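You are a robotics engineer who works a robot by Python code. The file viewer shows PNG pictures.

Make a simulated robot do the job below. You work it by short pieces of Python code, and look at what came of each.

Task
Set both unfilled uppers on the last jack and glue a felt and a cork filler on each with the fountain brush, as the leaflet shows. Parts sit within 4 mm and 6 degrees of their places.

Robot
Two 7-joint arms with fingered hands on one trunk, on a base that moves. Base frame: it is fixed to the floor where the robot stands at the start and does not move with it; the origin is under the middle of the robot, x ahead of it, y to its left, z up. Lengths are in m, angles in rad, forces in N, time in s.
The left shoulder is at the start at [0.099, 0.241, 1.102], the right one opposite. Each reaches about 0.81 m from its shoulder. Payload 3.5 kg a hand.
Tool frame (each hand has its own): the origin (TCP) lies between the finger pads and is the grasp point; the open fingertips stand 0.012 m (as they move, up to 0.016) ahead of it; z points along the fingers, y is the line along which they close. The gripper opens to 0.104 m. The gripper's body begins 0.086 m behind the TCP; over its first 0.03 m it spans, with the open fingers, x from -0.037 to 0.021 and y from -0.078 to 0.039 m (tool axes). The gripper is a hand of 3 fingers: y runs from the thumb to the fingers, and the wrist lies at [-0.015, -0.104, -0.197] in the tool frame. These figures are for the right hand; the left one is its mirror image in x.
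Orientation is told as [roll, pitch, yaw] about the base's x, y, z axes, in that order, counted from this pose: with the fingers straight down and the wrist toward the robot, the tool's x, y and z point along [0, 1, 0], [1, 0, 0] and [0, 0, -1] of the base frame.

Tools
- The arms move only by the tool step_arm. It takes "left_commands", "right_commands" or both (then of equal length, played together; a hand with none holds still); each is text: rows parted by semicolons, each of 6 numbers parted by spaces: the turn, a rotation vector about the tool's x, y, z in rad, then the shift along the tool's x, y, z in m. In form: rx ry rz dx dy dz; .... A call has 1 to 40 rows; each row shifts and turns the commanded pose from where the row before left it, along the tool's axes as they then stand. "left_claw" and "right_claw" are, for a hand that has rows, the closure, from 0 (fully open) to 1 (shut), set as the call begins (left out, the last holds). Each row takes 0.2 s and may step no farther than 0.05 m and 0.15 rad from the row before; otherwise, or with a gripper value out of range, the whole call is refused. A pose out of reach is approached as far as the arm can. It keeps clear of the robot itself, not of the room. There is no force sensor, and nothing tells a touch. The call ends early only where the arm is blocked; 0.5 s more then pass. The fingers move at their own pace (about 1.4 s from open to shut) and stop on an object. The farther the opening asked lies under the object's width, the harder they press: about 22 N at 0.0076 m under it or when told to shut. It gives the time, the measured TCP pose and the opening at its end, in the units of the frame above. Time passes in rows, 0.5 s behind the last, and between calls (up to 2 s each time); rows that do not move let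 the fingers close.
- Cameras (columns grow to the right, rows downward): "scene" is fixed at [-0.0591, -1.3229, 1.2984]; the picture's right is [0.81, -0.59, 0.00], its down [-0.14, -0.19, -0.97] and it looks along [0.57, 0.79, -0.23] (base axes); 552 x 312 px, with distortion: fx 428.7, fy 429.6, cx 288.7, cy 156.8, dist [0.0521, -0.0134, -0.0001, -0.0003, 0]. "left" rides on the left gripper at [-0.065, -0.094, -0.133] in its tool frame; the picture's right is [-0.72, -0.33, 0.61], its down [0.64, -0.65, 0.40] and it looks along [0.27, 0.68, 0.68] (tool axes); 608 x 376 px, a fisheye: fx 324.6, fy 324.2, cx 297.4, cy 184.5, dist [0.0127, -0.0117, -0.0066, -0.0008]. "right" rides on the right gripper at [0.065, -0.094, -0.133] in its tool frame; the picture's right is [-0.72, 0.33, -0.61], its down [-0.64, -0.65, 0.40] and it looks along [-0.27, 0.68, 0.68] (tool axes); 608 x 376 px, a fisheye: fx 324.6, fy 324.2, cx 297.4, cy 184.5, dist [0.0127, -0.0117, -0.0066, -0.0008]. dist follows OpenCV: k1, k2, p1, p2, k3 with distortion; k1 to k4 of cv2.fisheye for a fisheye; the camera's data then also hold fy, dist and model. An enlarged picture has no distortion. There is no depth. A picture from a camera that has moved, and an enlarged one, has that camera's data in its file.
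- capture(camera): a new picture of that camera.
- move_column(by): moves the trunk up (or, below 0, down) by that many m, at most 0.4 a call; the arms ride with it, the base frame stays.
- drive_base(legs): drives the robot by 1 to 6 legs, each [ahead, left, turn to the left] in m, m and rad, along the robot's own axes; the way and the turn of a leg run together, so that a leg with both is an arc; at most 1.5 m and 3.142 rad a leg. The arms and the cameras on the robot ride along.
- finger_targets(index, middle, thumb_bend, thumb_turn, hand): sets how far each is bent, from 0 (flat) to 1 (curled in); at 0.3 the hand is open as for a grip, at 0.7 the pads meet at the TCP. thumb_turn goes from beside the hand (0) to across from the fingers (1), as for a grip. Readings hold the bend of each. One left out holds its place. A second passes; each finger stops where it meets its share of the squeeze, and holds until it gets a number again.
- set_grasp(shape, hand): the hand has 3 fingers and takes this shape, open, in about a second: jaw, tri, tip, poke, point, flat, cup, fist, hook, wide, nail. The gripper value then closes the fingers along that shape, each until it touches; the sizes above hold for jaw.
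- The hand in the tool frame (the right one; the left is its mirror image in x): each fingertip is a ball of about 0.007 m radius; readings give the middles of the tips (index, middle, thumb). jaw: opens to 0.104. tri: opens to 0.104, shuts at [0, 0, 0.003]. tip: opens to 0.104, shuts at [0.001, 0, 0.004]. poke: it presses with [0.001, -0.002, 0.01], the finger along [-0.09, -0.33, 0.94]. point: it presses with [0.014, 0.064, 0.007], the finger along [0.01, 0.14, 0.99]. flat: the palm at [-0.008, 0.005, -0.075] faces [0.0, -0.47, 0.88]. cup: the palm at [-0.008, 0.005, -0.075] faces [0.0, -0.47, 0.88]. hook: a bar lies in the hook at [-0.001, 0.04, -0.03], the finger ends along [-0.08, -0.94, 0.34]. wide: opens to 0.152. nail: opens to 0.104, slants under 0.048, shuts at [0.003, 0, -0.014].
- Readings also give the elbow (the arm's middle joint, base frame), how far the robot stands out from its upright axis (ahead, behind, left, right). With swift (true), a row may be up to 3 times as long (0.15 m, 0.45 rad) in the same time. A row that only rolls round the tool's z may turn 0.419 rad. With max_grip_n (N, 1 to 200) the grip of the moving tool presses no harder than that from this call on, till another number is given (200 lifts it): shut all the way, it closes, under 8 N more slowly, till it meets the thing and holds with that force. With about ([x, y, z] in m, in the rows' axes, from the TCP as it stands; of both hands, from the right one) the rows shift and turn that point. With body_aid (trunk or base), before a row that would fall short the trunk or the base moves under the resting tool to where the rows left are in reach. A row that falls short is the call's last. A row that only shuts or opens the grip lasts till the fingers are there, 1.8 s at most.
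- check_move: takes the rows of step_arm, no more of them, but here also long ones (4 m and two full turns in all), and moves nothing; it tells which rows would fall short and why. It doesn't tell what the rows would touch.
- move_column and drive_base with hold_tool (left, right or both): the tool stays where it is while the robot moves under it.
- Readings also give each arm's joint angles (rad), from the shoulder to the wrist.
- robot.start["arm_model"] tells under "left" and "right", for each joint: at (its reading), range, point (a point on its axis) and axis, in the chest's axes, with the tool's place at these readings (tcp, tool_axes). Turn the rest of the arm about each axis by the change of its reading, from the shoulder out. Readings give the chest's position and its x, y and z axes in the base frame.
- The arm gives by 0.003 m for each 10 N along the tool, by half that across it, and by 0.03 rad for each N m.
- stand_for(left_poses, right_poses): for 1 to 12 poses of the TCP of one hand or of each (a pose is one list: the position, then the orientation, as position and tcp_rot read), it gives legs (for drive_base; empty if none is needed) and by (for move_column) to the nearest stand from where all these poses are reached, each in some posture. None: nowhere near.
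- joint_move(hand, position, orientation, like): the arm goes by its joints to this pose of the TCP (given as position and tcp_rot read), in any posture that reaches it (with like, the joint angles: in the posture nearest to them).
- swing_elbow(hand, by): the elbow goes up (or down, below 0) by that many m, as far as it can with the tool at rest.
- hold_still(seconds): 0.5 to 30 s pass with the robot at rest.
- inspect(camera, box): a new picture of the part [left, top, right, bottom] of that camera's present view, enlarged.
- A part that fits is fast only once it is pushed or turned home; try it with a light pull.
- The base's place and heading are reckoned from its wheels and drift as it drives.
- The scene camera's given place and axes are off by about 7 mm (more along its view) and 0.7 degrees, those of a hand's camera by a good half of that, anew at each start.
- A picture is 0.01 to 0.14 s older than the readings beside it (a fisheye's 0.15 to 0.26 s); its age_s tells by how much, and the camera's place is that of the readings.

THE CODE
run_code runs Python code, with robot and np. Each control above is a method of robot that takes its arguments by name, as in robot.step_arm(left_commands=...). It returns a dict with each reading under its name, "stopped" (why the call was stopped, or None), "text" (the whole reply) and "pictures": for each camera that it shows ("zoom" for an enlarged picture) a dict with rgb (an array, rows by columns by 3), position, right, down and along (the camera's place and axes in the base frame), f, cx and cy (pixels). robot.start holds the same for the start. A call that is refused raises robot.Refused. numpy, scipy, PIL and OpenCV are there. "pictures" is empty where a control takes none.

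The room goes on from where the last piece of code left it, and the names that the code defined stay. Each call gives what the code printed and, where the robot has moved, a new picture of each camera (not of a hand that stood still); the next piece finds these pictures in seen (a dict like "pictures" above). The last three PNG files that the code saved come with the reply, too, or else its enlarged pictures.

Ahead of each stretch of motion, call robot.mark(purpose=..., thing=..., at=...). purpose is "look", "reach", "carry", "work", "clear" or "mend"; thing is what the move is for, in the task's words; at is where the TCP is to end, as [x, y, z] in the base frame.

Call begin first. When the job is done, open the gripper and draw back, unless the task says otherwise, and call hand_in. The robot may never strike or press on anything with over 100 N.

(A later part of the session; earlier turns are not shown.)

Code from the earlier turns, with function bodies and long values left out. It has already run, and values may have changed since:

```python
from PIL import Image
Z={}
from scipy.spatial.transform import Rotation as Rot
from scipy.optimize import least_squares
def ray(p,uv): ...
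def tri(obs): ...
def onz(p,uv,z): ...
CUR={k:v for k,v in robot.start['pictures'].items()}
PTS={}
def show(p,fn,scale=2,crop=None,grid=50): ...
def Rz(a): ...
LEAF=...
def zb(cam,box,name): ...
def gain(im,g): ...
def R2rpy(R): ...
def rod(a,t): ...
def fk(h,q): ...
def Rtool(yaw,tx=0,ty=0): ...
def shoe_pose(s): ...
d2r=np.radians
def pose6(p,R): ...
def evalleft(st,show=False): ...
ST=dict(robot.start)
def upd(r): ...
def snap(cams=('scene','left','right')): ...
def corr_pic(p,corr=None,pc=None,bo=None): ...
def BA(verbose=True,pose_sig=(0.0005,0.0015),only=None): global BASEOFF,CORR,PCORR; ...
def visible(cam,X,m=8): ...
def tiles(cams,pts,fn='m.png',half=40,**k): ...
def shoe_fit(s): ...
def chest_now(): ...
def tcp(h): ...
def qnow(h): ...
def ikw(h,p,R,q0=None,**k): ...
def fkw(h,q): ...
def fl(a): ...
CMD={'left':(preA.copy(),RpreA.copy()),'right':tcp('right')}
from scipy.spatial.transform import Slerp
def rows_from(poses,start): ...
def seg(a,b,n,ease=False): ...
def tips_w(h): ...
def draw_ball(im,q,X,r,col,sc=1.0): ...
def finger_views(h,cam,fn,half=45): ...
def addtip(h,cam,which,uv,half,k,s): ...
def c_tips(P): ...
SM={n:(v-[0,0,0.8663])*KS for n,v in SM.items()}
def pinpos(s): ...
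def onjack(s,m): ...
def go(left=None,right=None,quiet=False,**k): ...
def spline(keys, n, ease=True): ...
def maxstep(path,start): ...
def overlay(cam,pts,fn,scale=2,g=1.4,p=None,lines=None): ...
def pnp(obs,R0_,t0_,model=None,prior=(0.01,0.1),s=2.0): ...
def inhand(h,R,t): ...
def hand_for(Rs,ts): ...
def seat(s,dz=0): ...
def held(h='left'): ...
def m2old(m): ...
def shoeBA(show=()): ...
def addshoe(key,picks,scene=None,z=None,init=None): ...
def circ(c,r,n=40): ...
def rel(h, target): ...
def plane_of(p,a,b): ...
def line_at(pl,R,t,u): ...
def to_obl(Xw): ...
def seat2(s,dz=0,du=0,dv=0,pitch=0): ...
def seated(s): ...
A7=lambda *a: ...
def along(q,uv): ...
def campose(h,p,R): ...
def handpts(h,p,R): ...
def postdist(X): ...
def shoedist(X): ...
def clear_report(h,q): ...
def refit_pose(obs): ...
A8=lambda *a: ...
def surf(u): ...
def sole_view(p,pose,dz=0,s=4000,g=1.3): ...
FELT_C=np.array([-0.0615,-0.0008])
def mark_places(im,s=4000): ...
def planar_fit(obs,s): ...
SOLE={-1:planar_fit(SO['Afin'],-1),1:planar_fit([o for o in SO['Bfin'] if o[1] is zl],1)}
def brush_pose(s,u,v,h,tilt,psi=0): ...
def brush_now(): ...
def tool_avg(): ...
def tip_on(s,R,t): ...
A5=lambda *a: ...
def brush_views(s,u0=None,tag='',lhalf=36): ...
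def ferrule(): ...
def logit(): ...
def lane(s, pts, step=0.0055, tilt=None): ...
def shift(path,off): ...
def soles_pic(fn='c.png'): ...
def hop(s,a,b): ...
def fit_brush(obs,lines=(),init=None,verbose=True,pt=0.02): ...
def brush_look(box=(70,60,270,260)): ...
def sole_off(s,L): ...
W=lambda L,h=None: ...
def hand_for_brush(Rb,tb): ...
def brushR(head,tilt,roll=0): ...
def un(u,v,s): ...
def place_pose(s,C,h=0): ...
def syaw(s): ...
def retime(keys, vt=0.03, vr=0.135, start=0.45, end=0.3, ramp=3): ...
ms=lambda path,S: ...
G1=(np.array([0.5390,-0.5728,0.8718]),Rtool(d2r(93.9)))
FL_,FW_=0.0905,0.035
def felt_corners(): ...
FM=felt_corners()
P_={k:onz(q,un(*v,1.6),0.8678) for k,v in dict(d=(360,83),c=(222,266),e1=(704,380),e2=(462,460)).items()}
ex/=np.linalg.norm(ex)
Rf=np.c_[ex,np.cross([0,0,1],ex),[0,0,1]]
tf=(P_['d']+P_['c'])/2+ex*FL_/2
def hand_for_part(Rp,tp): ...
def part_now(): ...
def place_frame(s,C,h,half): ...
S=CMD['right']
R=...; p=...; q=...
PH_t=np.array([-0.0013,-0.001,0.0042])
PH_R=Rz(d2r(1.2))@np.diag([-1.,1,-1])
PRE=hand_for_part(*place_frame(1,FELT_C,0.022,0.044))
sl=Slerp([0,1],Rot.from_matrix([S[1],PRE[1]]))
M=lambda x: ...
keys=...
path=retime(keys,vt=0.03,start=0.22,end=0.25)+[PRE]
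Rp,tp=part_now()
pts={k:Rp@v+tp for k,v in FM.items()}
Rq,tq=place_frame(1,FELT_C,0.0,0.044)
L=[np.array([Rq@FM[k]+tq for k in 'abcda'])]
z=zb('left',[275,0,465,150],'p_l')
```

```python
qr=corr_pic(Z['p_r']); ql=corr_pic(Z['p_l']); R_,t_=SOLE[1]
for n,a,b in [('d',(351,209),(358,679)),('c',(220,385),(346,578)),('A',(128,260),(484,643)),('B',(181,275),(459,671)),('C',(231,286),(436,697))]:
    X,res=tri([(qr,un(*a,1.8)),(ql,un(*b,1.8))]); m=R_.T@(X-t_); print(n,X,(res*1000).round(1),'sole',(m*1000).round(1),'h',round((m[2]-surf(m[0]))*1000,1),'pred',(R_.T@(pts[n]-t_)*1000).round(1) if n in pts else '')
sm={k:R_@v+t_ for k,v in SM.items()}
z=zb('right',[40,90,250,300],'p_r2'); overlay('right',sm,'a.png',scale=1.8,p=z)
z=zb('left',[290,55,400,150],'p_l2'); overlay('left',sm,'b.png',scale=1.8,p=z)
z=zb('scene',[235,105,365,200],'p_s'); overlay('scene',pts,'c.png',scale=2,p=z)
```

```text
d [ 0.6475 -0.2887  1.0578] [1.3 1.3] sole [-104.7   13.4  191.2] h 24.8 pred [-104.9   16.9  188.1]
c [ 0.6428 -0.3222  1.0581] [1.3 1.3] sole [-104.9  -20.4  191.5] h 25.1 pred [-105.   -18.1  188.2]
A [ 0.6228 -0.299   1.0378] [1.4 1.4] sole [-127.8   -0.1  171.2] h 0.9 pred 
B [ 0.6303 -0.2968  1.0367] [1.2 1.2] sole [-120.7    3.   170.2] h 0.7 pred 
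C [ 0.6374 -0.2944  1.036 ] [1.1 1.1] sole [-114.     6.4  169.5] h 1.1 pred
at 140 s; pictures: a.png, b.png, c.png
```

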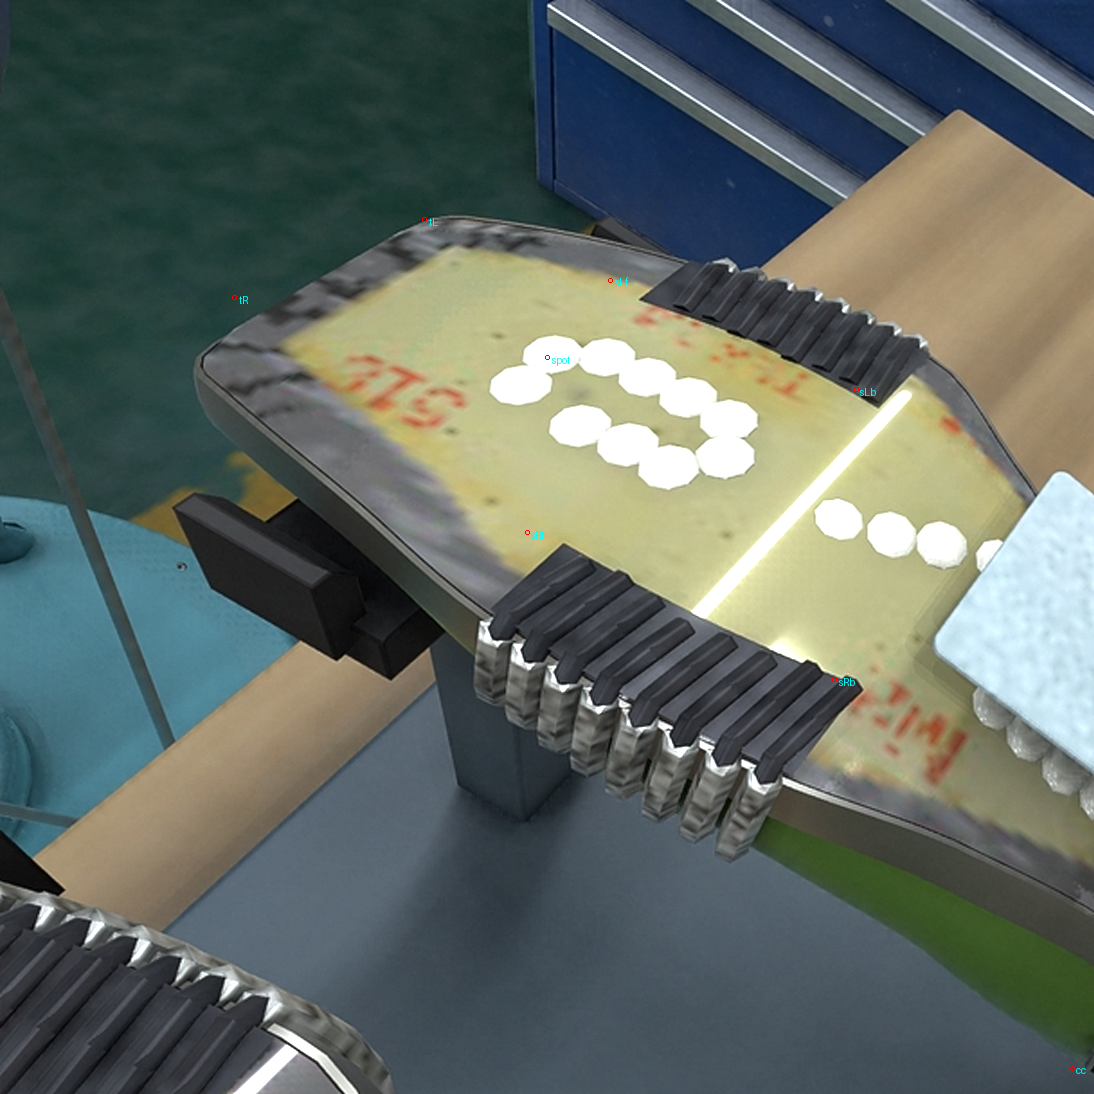

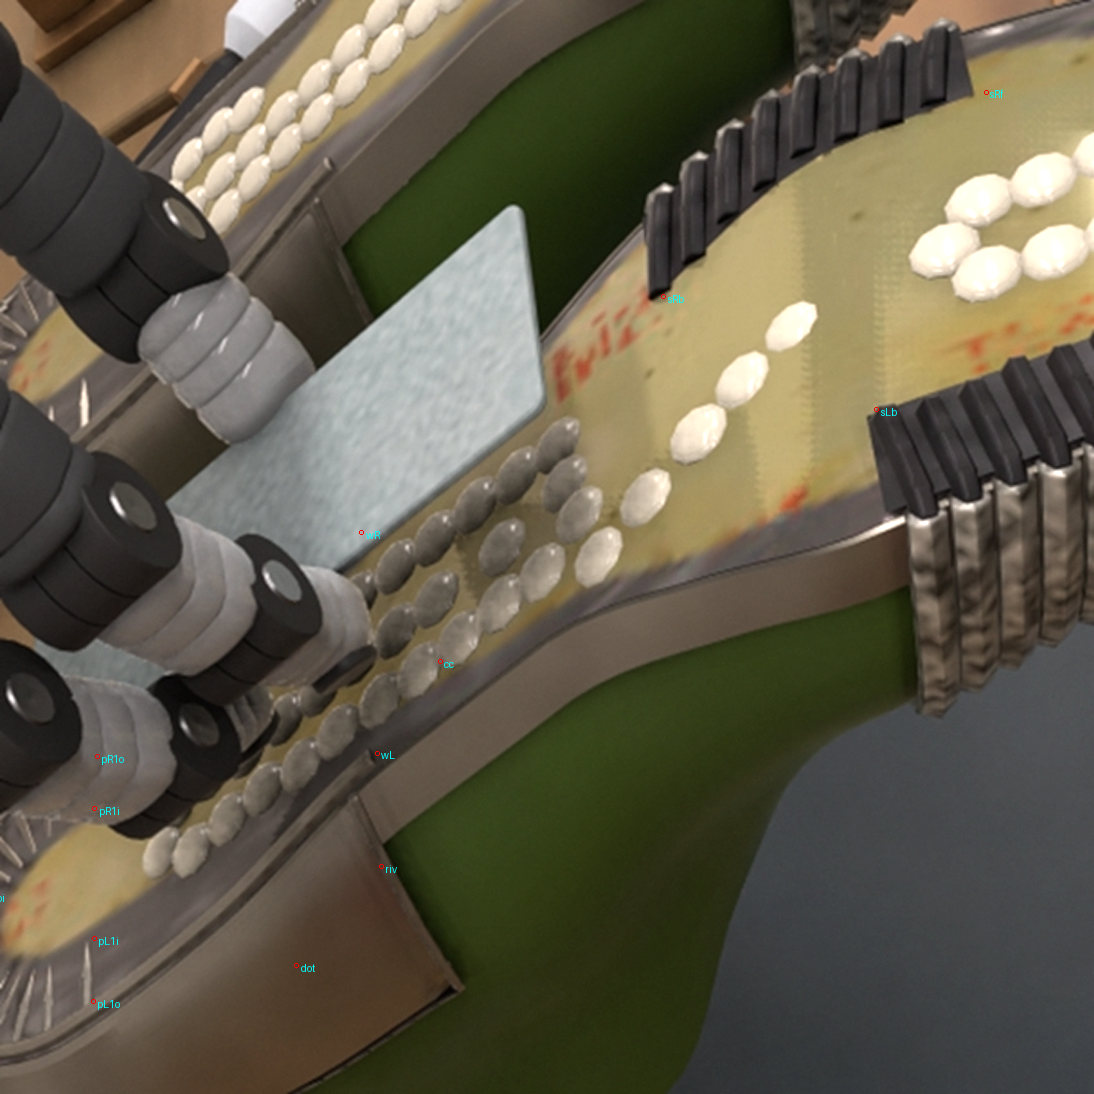

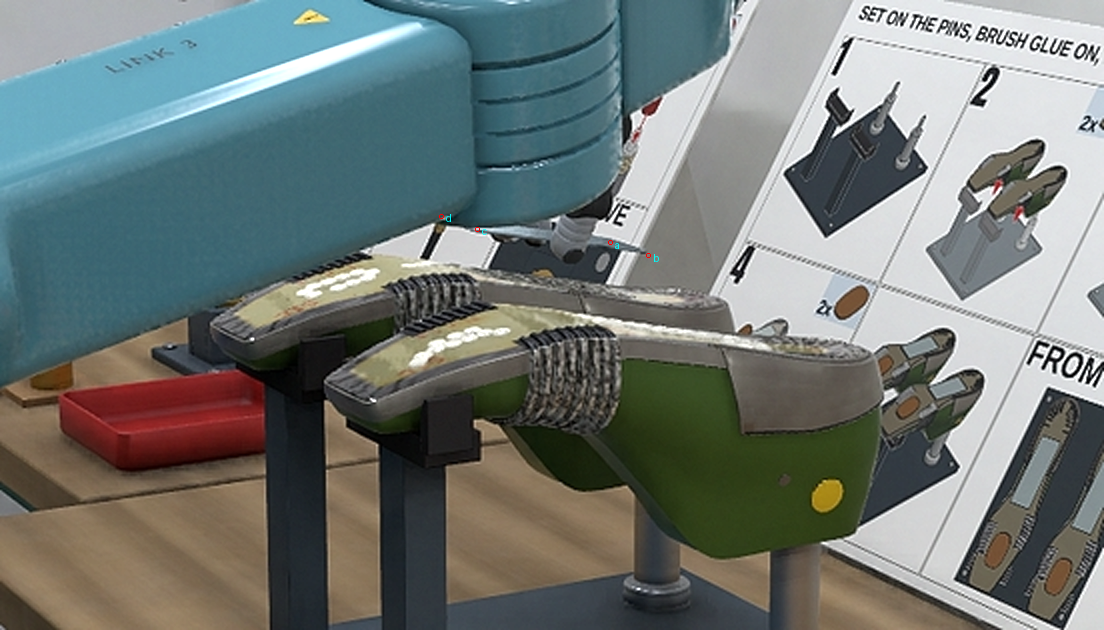

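```python
print([(k,Z[k].get('cam'),Z[k].get('pid')) for k in Z])
import glob,os
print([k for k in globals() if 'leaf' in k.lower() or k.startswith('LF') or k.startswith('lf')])
print(sorted(glob.glob('*.png')))
```

```text
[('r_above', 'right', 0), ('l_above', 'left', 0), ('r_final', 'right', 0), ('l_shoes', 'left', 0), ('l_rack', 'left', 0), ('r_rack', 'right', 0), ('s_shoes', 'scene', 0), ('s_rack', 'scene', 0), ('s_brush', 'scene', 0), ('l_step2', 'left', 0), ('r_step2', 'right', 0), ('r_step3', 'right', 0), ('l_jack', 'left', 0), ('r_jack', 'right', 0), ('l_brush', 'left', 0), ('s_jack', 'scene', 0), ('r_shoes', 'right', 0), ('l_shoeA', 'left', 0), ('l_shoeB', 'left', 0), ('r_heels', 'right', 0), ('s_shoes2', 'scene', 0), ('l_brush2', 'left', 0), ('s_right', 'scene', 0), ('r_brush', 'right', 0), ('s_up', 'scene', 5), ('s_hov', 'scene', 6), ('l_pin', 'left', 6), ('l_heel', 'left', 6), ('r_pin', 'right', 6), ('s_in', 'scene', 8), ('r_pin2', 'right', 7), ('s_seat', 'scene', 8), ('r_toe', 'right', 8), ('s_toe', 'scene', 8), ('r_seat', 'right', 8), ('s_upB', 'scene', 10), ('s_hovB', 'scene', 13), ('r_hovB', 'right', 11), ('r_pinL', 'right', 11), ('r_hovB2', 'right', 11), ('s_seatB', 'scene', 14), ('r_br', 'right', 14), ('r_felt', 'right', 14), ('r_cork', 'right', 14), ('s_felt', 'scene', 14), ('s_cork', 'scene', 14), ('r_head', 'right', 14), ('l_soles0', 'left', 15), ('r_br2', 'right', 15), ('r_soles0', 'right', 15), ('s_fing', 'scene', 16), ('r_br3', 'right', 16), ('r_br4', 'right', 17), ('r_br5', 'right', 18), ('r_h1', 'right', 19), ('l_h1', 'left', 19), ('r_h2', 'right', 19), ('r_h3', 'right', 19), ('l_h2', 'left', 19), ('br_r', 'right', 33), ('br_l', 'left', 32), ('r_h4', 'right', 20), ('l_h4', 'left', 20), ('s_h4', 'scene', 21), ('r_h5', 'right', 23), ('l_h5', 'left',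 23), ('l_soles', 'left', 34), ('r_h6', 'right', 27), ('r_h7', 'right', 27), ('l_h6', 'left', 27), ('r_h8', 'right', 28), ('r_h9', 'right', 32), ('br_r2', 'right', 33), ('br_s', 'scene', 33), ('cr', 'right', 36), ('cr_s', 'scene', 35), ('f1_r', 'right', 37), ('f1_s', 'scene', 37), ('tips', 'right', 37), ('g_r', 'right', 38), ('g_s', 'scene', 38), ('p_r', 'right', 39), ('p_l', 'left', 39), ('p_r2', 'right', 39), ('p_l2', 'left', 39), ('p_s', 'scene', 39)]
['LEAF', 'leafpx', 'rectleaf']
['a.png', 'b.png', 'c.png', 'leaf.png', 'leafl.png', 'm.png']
at 140 s; pictures: none, as the robot has not moved
```

```python
print(LEAF)
show(Z['l_above']['rgb'],'a.png',1.6); show(Z['r_above']['rgb'],'b.png',1.6)
Image.open('leafl.png').save('c.png'); print(Image.open('leaf.png').size,Image.open('leafl.png').size)
```

```text
{'r': [array([326.  ,  92.25]), array([486.  , 284.75]), array([ 98.75, 309.75]), array([258. , 492.5])], 'l': [array([129.75, 312.25]), array([314.5 , 164.25]), array([256.25, 514.75]), array([439. , 379.5])]}
(792, 1008) (792, 1008)
at 140 s; pictures: a.png, b.png, c.png
```

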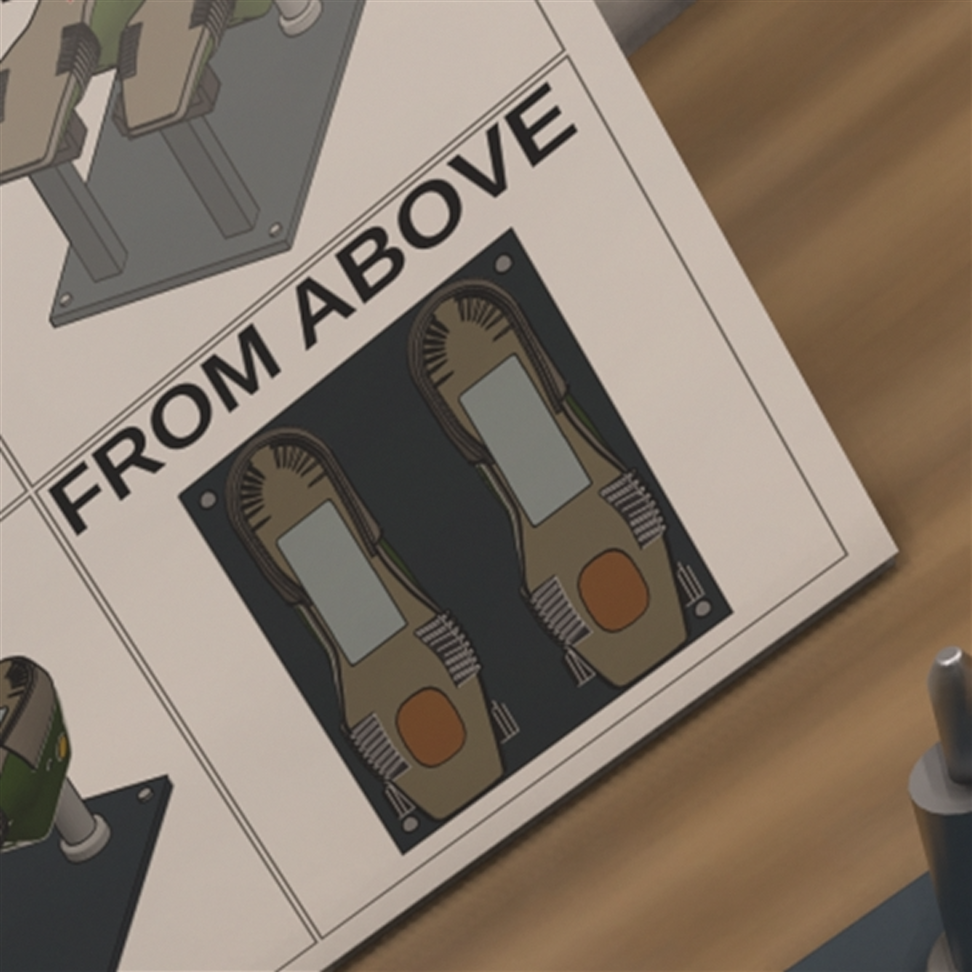

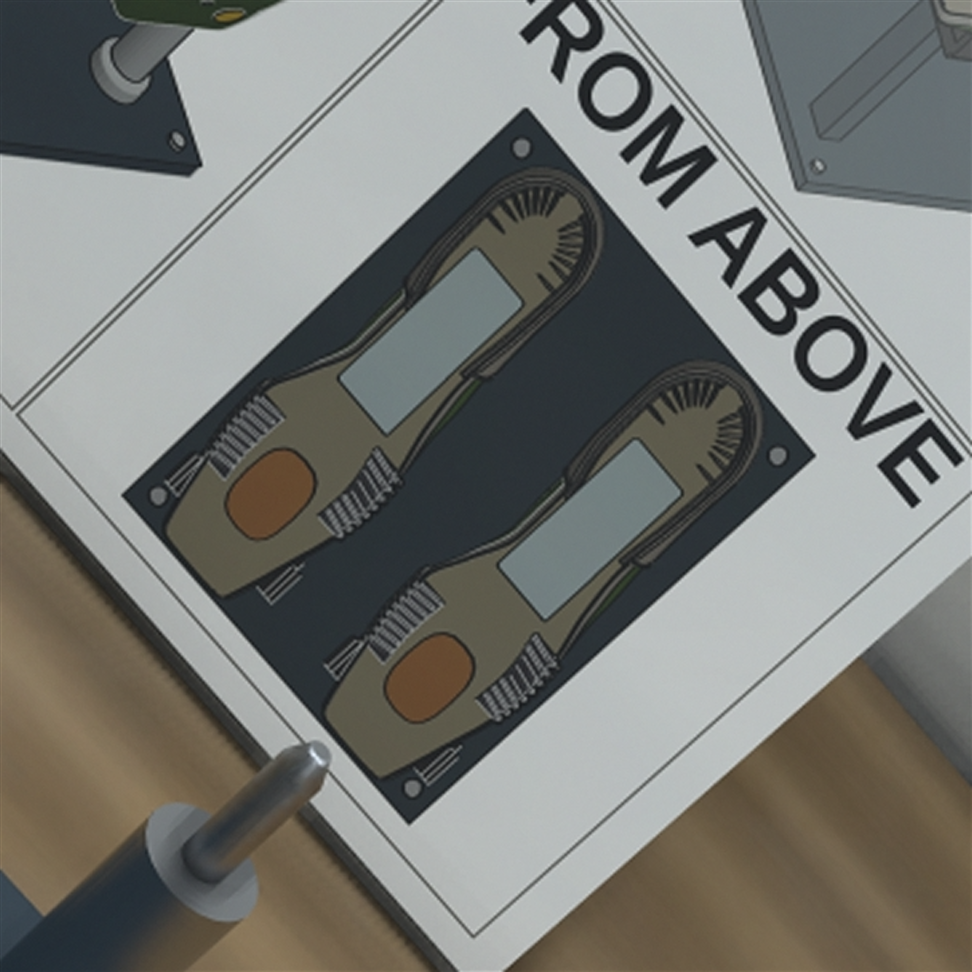

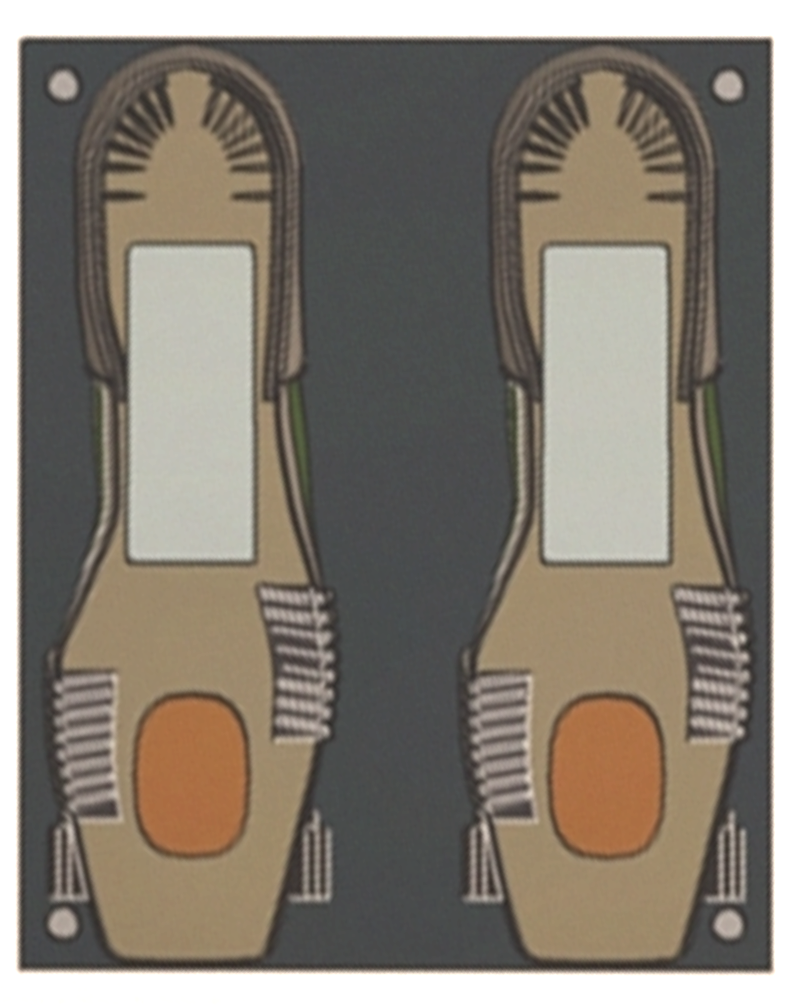

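```python
LM={'sRb':(-0.1124,-0.0194),'sRf':(-0.1554,-0.0236),'sLb':(-0.1367,0.0202),'sLf':(-0.1778,0.0191),'pL1i':(-0.004,0.012),'pL1o':(-0.004,0.0238),'pR1i':(-0.004,-0.0121),'pR1o':(-0.004,-0.0232),'wL':(-0.0608,0.018),'wR':(-0.0604,-0.0222)}
def local_solve(s,obs,verbose=True,fixed=()):
    # obs: (name,pic,uv,sigma mm). Returns points in the sole's own (leaflet) frame
    R_,t_=SOLE[s]; names=sorted({o[0] for o in obs}); cams=sorted({o[1]['cam'] for o in obs})
    Q=[(n,z['cam'],corr_pic(z)['position'],ray(corr_pic(z),uv)[0],sg) for n,z,uv,sg in obs]
    X0=[]
    for n in names:
        oo=[(corr_pic(z),uv) for m,z,uv,sg in obs if m==n]
        if n in LM: X0.append([*LM[n],surf(LM[n][0])])
        elif n in PTS: X0.append(R_.T@(PTS[n]-t_))
        else: X0.append(R_.T@(tri(oo)[0]-t_))
    nc=len(cams); x0=np.r_[np.zeros(6*nc+4),np.ravel(X0)]
    def f(x):
        C=x[:6*nc].reshape(-1,6); d=x[6*nc:6*nc+4]; X=x[6*nc+4:].reshape(-1,3); Rs=Rz(d[3])@R_; ts=t_+d[:3]; r=[]
        for n,c,o,dr,sg in Q:
            k=C[cams.index(c)]; r.append(np.cross(Rs@X[names.index(n)]+ts-o-k[:3],rod2(k[3:])@dr)/(sg*1e-3))
        for c,k in zip(cams,C): r+=[k[:3]/(0.0012 if c!='scene' else 0.0005),k[3:]/(0.005 if c!='scene' else 0.0005)]
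        r.append(d/[0.001,0.001,0.0007,0.006])
        for n,Xn in zip(names,X):
            if n in LM: r.append([(Xn[0]-LM[n][0])/0.0005,(Xn[1]-LM[n][1])/0.0005,(Xn[2]-surf(Xn[0])-0.0007)/0.001])
            elif n in PTS: r.append((Rs@Xn+ts-PTS[n])/0.0005)
        return np.concatenate(r)
    sol=least_squares(f,x0,x_scale=1e-3); x=sol.x; X=dict(zip(names,x[6*nc+4:].reshape(-1,3)))
    if verbose:
        for c,k in zip(cams,x[:6*nc].reshape(-1,6)): print(c,(k*1000).round(1))
        print('sole',(x[6*nc:6*nc+4]*1000).round(1),'max res',np.abs(sol.fun).max().round(1))
        for n in names: print(n,(X[n]*1000).round(1),'h',round((X[n][2]-surf(X[n][0]))*1000,1),((X[n][:2]-LM[n])*1000).round(1) if n in LM else '')
    local_solve.C=dict(zip(cams,x[:6*nc].reshape(-1,6))); local_solve.d=x[6*nc:6*nc+4]
    return X
rod2=lambda v:Rot.from_rotvec(v).as_matrix()
def O(z,sc,sg=0.4,**k): return [(n,Z[z],un(*uv,sc),sg) for n,uv in k.items()]
obsL=O('p_r',1.8,d=(351,209),c=(220,385),pR1i=(717,806),pR1o=(698,878))+O('p_r2',1.8,sRb=(860,690),sRf=(564,543),sLb=(878,406),sLf=(639,299),A=(838,519),B=(891,534),C=(941,545))
obsL+=O('p_l2',1.8,c=(521,201),d=(547,408),sRb=(651,299),sRf=(973,95),sLb=(867,416),A=(791,326),B=(741,379),C=(698,433),pL1i=(88,942),pL1o=(86,1005),wL=(369,752))+O('p_l',1.8,sLf=(719,613),scr_nearL=(1048,1001))
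X=local_solve(1,obsL)
```

```text
left [ 0.3  0.1 -0.4  1.2  0.5 -2. ]
right [-2.  -1.   2.3  0.1  0.5  5.1]
sole [ 0.2  0.6 -0.6  2.1] max res 1.9
A [-129.7   -0.1  171.4] h 0.9 
B [-122.5    3.   170.6] h 0.9 
C [-115.8    6.7  169.5] h 0.8 
c [-106.6  -20.1  191.4] h 24.6 
d [-106.5   14.9  190.8] h 23.9 
pL1i [ -3.9  12.3 143.4] h -0.3 [0.1 0.3]
pL1o [ -3.9  24.  143.8] h 0.2 [0.1 0.2]
pR1i [ -4.3 -12.  143.9] h 0.2 [-0.3  0.1]
pR1o [ -4.2 -23.4 143.6] h -0.1 [-0.2 -0.2]
sLb [-136.6   20.4  172.1] h 1.7 [0.1 0.2]
sLf [-177.7   19.   164.6] h 0.4 [ 0.1 -0.1]
sRb [-112.3  -19.6  169.1] h 1.1 [ 0.1 -0.2]
sRf [-155.1  -23.6  169. ] h 0.9 [0.3 0. ]
scr_nearL [-206.8   34.3   -3.7] h -157.6 
wL [-60.8  17.9 157.3] h 1.2 [ 0.  -0.1]
at 140 s; pictures: none, as the robot has not moved
```

```python
def sole_ray(s,z,uv):
    R_,t_=SOLE[s]; d=local_solve.d; Rs=Rz(d[3])@R_; ts=t_+d[:3]; k=local_solve.C.get(z['cam'],np.zeros(6)); q=corr_pic(z)
    return Rs.T@(q['position']+k[:3]-ts),Rs.T@(rod2(k[3:])@ray(q,uv)[0])
def fit_felt(s,obs,h0=0.022,flat=False):
    Rq=rod([0,1,0],np.arctan2(surf(FELT_C[0]-0.044)-surf(FELT_C[0]+0.044),0.088)); t0=np.array([*FELT_C,surf(FELT_C[0])+h0])
    Q=[(n,*sole_ray(s,z,uv),sg) for n,z,uv,sg in obs]
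    def f(x):
        R=Rq@rod2(x[3:]); t=t0+x[:3]; r=[]
        for n,o,d,sg in Q:
            n=n.split('_')[0]
            if len(n)==1: r+=list(np.cross(R@FM[n]+t-o,d)/(sg*1e-3))
            else:
                A,B=R@FM[n[0]]+t,R@FM[n[1]]+t; nn=np.cross(B-A,d); r.append(nn@(A-o)/np.linalg.norm(nn)/(sg*1e-3))
        r+=list(x[3:5]/(0.01 if flat else 0.15))
        if flat: r.append((t[2]-surf(t[0])-h0)/0.0005)
        return np.array(r)
    sol=least_squares(f,np.zeros(6),x_scale=1e-3); x=sol.x; R=Rq@rod2(x[3:]); t=t0+x[:3]
    sd=np.sqrt(np.diag(np.linalg.inv(sol.jac.T@sol.jac)))
    print('felt du,dv',(x[:2]*1000).round(1),'h',round((t[2]-surf(t[0]))*1000,1),'roll,pitch,yaw',np.degrees(x[3:]).round(1),'sd',(sd[:3]*1000).round(1),np.degrees(sd[3:]).round(1),'res',sol.fun.round(1))
    return R,t
fo=O('p_r',1.8,d=(351,209),c=(220,385),da_1=(694,490),da_2=(512,340),cb=(455,565))+O('p_l2',1.8,c=(521,201),d=(547,408),da=(335,568),cb=(167,502))
Rm,tm=fit_felt(1,fo)
Rm2,tm2=fit_felt(1,fo+O('p_s',2,0.8,b=(647,254)))
```

```text
felt du,dv [-0.7 -1.8] h 25.9 roll,pitch,yaw [-0.3 -2.  -0. ] sd [0.2 0.2 0.2] [0.6 0.4 0.4] res [-0.4 -0.3 -0.2  0.4 -0.2 -0.1 -0.2 -0.1  0.1 -0.4  0.2 -0.4  0.5  0.3 -0.1  0.6 -0.4 -0.  -0.2]
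felt du,dv [-0.8 -1.8] h 25.4 roll,pitch,yaw [ 0.3 -1.1 -0. ] sd [0.2 0.2 0.2] [0.6 0.4 0.4] res [-1.  -0.4 -0.2  0.3 -0.3 -0.2 -1.2 -0.3 -0.5 -0.4  0.2 -0.4  1.1  0.6 -0.2  0.9  1.5 -3.1  2.1  0.8  0.  -0.1]
at 140 s; pictures: none, as the robot has not moved
```

```python
def move_part(s,Rm,tm,Rg,tg):
    # hand pose that takes the part from (Rm,tm) to (Rg,tg), all in the sole's frame
    R_,t_=SOLE[s]; p,R=tcp('right'); dR=R_@Rg@Rm.T@R_.T; pm=R_@tm+t_; pg=R_@tg+t_
    return pg+dR@(p-pm),dR@R
Rq=rod([0,1,0],np.arctan2(surf(FELT_C[0]-0.044)-surf(FELT_C[0]+0.044),0.088))
T=move_part(1,Rm2,tm2,Rq,np.array([*FELT_C,surf(FELT_C[0])+0.0085]))
print(T[0],np.degrees(R2rpy(T[1])),T[0]-CMD['right'][0])
go(right=seg(CMD['right'],T,4,'out')+[T])
snap()
print(ST['right_fingertips'])
def felt_pics(s,lbox):
    Rq,tq=place_frame(s,FELT_C,0.008,0.044); L=[np.array([Rq@FM[k]+tq for k in 'abcda'])]
    z=zb('right',[60,110,390,376],'p_r'); show(gain(z['rgb'],1.4),'a.png',1.8)
    z=zb('left',lbox,'p_l2'); overlay('left',{},'b.png',scale=1.8,p=z,lines=L)
felt_pics(1,[285,50,400,150])
z=zb('scene',[270,120,330,160],'p_s'); show(gain(z['rgb'],1.4),'c.png',1.6)
```

```text
[ 0.6898 -0.306   1.0317] [14.2295  0.1421 83.2491] [ 0.0016  0.0017 -0.0175]
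right t 141.7 at [ 0.6899 -0.3065  1.0331] err mm [ 0.1 -0.5  1.4] rot deg [-0.08  0.1   0.  ] open 0.0308 q [1.932, -0.023, -1.346, 0.642, 2.119, -1.56, -0.752] elbow [0.4918, -0.5286, 1.155]
[[0.0059, 0.022, 0.0037], [-0.0109, 0.0216, 0.0033], [0.0011, -0.0242, 0.0028]]
at 142 s; pictures: scene, right, a.png, b.png, c.png
```

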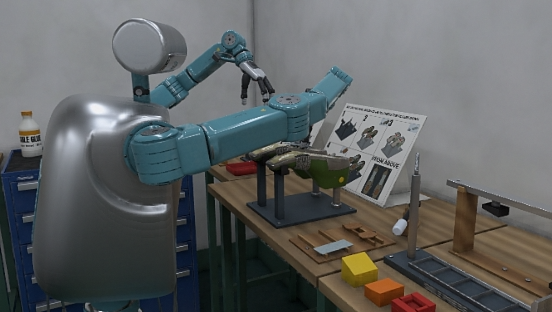

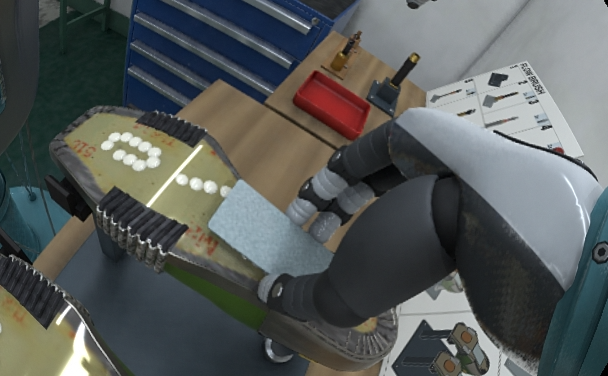

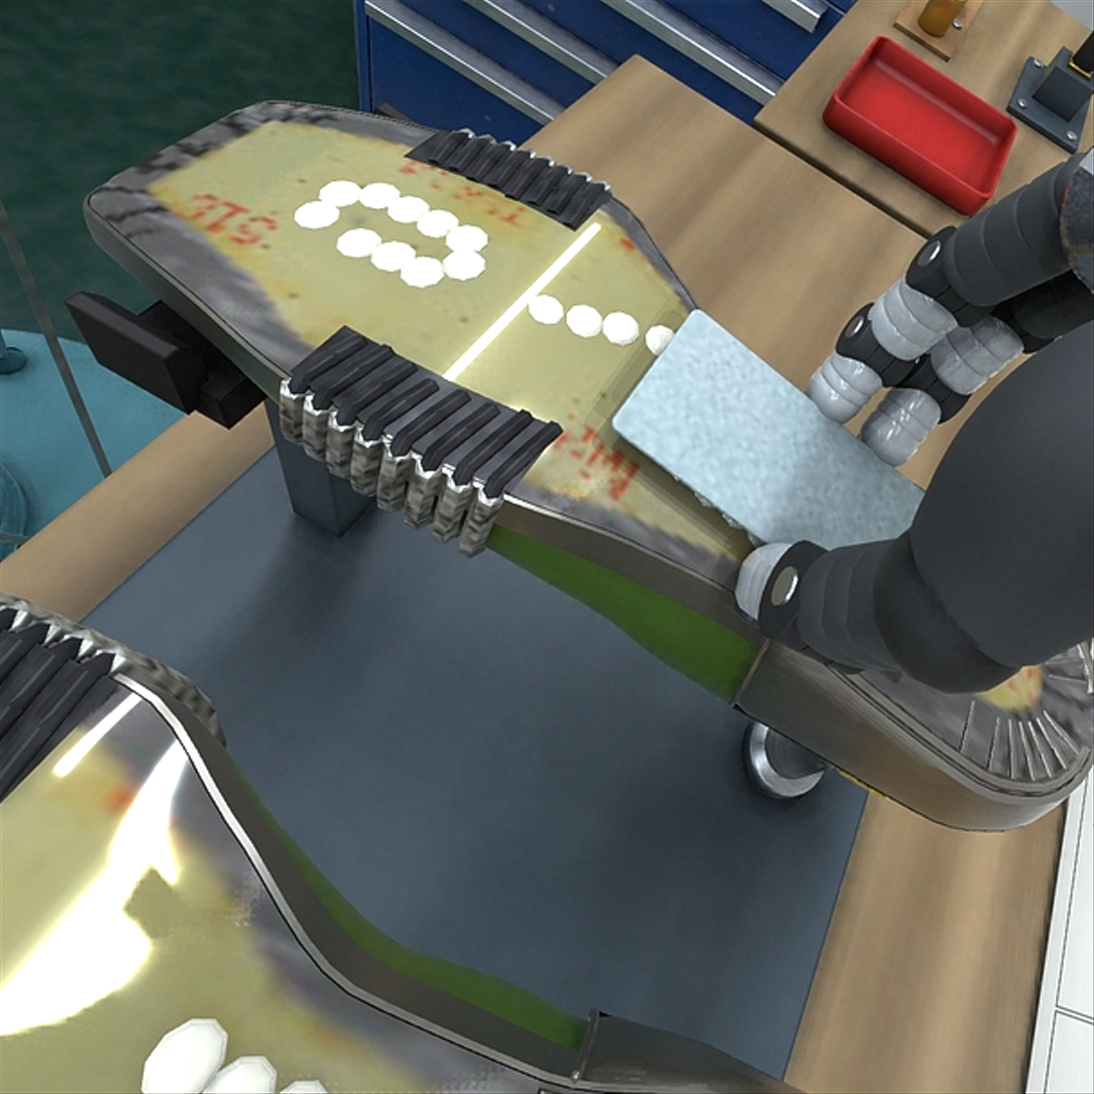

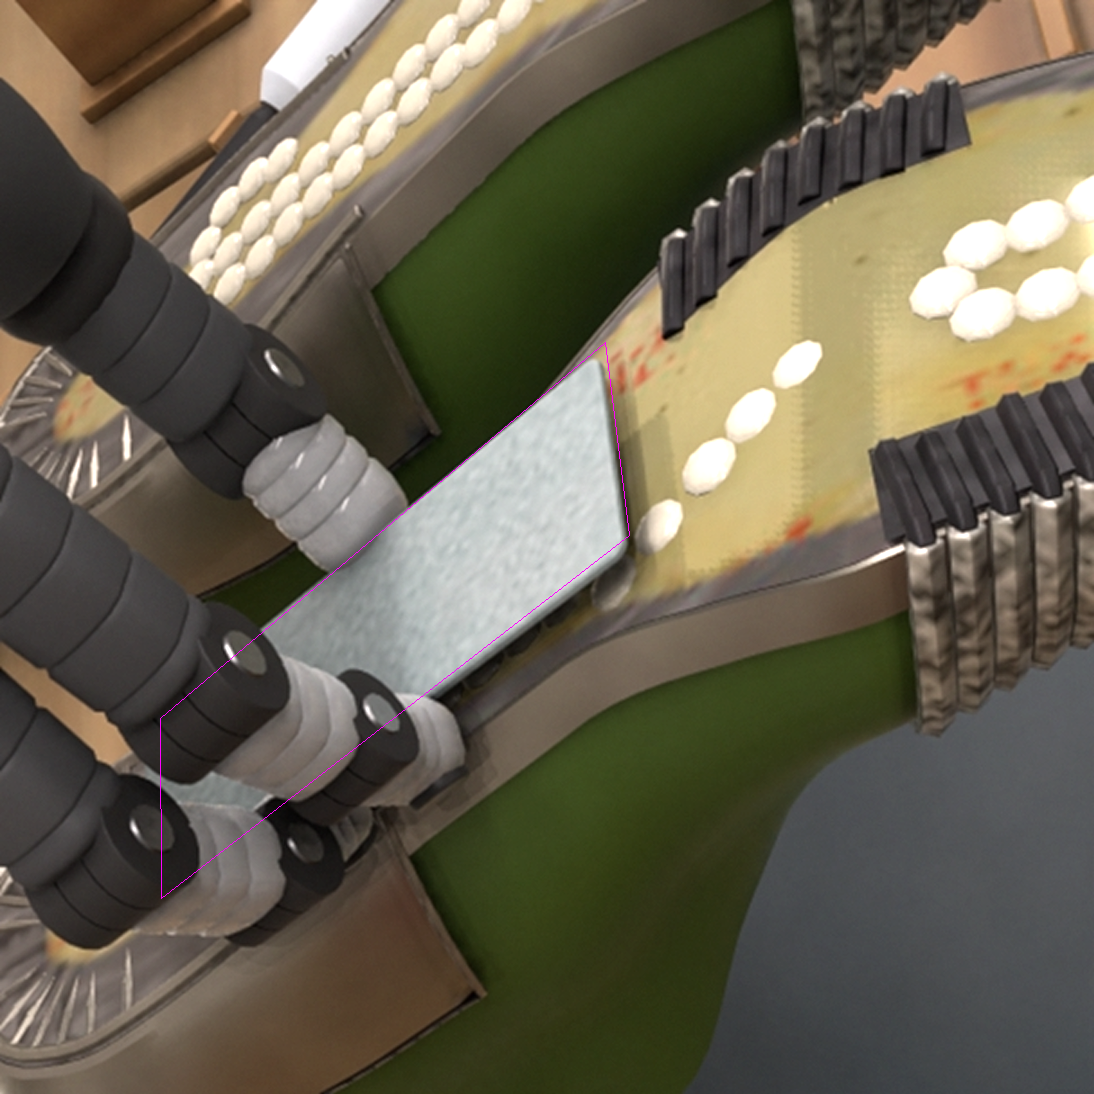

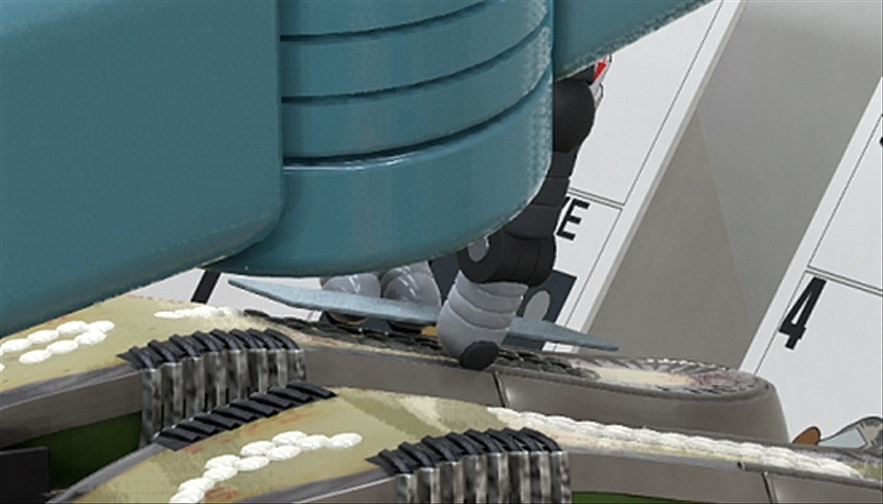

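```python
obsL=O('p_r',1.8,d=(697,307),c=(610,423),pR1i=(971,701),pR1o=(961,752),sRb=(561,428),sRf=(345,325),sLb=(576,229),sLf=(404,156),A=(545,309),B=(584,321),C=(621,328))
obsL+=O('p_l2',1.8,c=(598,353),d=(625,545),sRb=(664,338),sRf=(971,144),sLb=(869,451),A=(797,363),B=(750,414),C=(708,466),pL1i=(130,951),pL1o=(128,1010))+O('p_l',1.8,sLf=(719,613),scr_nearL=(1048,1001))+O('p_l2',1.8,sg=0.4)
X=local_solve(1,obsL)
fo=O('p_r',1.8,d=(697,307),c=(610,423),da=(924,491),cb=(762,543))+O('p_l2',1.8,c=(598,353),d=(625,545),da=(440,695),cb=(263,631))
Rm,tm=fit_felt(1,fo,0.008)
Rm2,tm2=fit_felt(1,fo+O('p_s',1.6,0.8,b=(620,347),d=(228,280)),0.008)
```

```text
left [-0.1  0.2  0.2  1.  -1.5 -4.5]
right [-0.1  0.2 -0.5 -0.5 -2.5  4.2]
sole [-0.3  0.1  0.  -0.4] max res 1.3
A [-129.8   -0.2  171.7] h 1.1 
B [-122.5    2.9  170.7] h 1.0 
C [-115.8    6.8  169.9] h 1.1 
c [-105.4  -16.4  175.3] h 8.7 
d [-105.4   18.3  175. ] h 8.4 
pL1i [ -4.   12.2 143.5] h -0.2 [0.  0.2]
pL1o [ -4.   23.9 144.1] h 0.4 [-0.   0.1]
pR1i [ -4.1 -12.2 143.9] h 0.2 [-0.1 -0.1]
pR1o [ -3.9 -23.5 144.1] h 0.4 [ 0.1 -0.3]
sLb [-136.7   20.6  172.4] h 2.0 [0.  0.4]
sLf [-177.9   19.   164.6] h 0.4 [-0.1 -0.1]
sRb [-112.6  -19.5  169.5] h 1.4 [-0.2 -0.1]
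sRf [-155.2  -23.7  169. ] h 1.0 [ 0.2 -0.1]
scr_nearL [-206.5   34.2   -4.3] h -158.3 
felt du,dv [0.3 2. ] h 9.1 roll,pitch,yaw [-0.3 -0.9  0.3] sd [0.2 0.2 0.3] [0.7 0.4 0.3] res [ 0.  -0.7 -0.6  0.7  0.  -0.1 -1.   1.6 -0.3  0.2 -0.4 -0.7  0.1 -0.4 -1.5  0.4 -0.  -0.1]
felt du,dv [0.4 2. ] h 8.9 roll,pitch,yaw [-0.4 -0.8  0.3] sd [0.2 0.2 0.2] [0.7 0.4 0.3] res [ 0.3 -0.6 -0.5  0.9  0.2 -0.  -1.5  1.3 -0.4  0.2 -0.5 -0.8  0.1 -0.5 -1.4  0.7 -0.9  0.4 -0.5 -1.2  0.5 -0.6 -0.  -0.1]
at 142 s; pictures: none, as the robot has not moved
```

```python
S=CMD['right']; T=(S[0]+SOLE[1][0]@np.array([-0.0003,-0.002,-0.0012]),S[1])
p_before=tcp('right')[0]
go(right=[T,T])
print(SOLE[1][0].T@(tcp('right')[0]-p_before)*1000)
snap()
print(ST['right_fingertips'])
felt_pics(1,[285,50,400,150])
```

```text
right t 142.2 at [ 0.6876 -0.3075  1.0352] err mm [-1.7  0.4  4.7] rot deg [ 0.07 -0.14 -0.06] open 0.0306 q [1.93, -0.012, -1.344, 0.661, 2.117, -1.553, -0.747] elbow [0.4938, -0.5321, 1.1545]
[-2.1413 -1.3057  2.1   ]
[[0.0059, 0.022, 0.0037], [-0.0118, 0.0231, 0.0027], [0.0, -0.0236, 0.0033]]
at 142 s; pictures: scene, a.png, b.png
```

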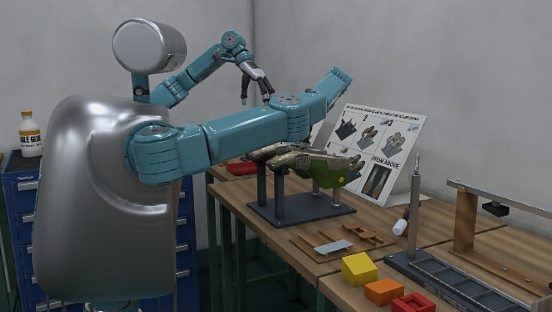

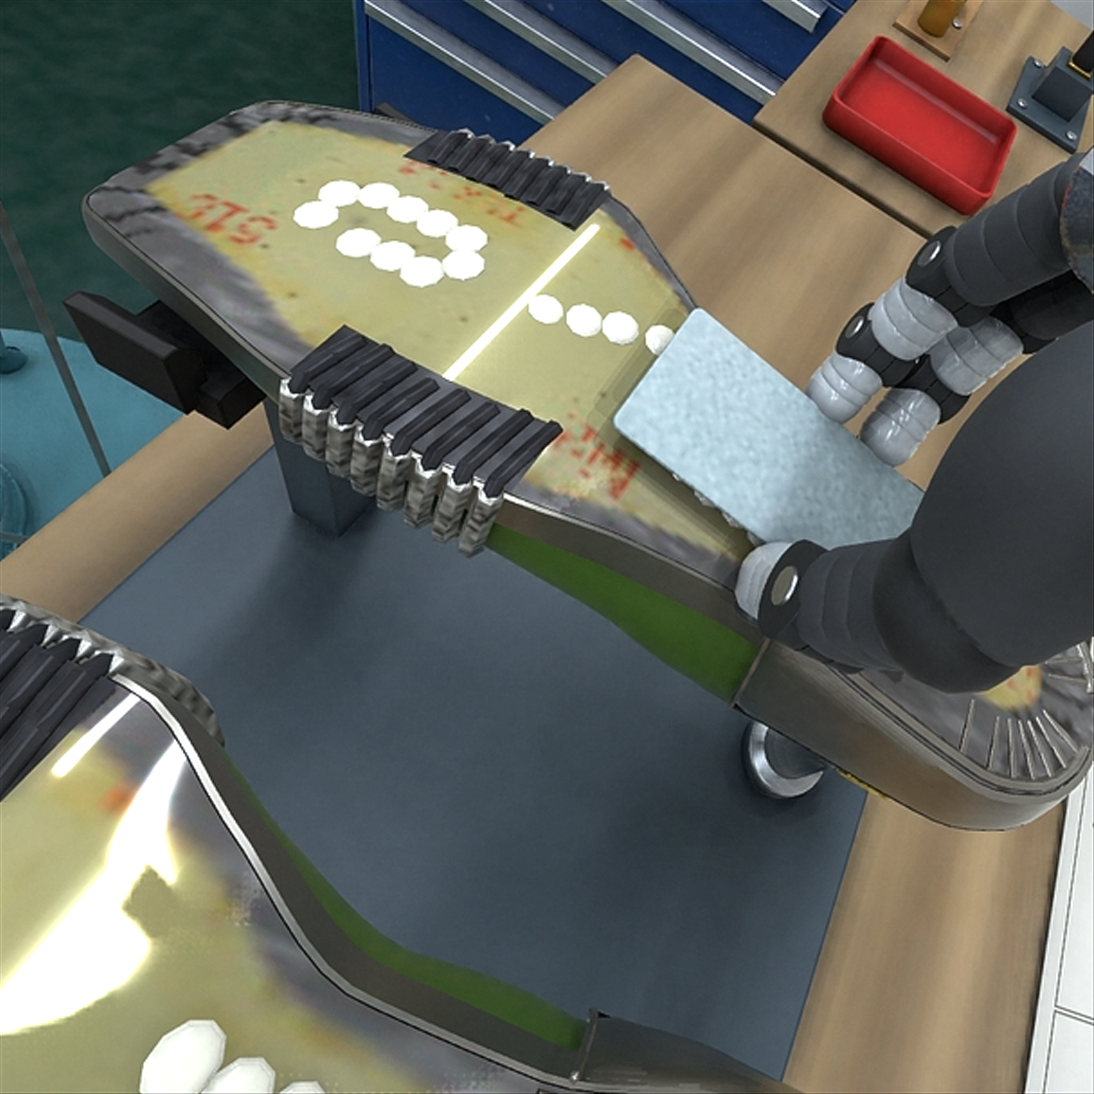

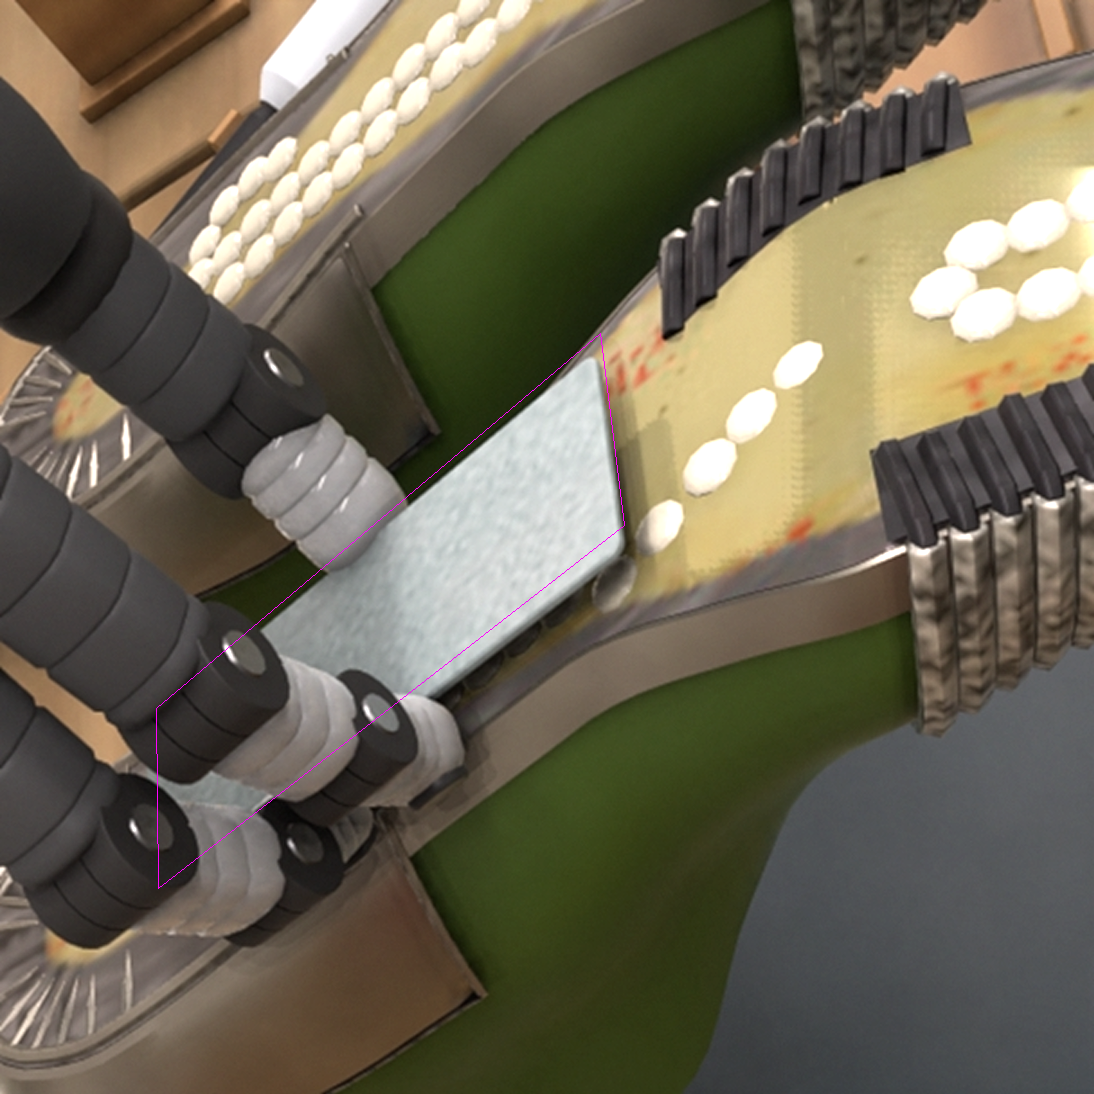

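```python
snap(); print(ST['time'],tcp('right')[0],CUR['right'].get('age_s'),CUR['left'].get('age_s'),ST['right_fingertips'])
r=upd(robot.hold_still(seconds=0.5))
snap(); print(ST['time'],tcp('right')[0],tcp('right')[0]-CMD['right'][0],ST['right_fingertips'])
felt_pics(1,[285,50,400,150])
```

```text
142.2 [ 0.6876 -0.3075  1.0352] 0.246 0.24 [[0.0059, 0.022, 0.0037], [-0.0118, 0.0231, 0.0027], [0.0, -0.0236, 0.0033]]
142.7 [ 0.6876 -0.3076  1.0352] [-0.0017  0.0003  0.0047] [[0.0059, 0.022, 0.0037], [-0.0118, 0.0231, 0.0027], [0.0, -0.0236, 0.0033]]
at 143 s; pictures: scene, a.png, b.png
```

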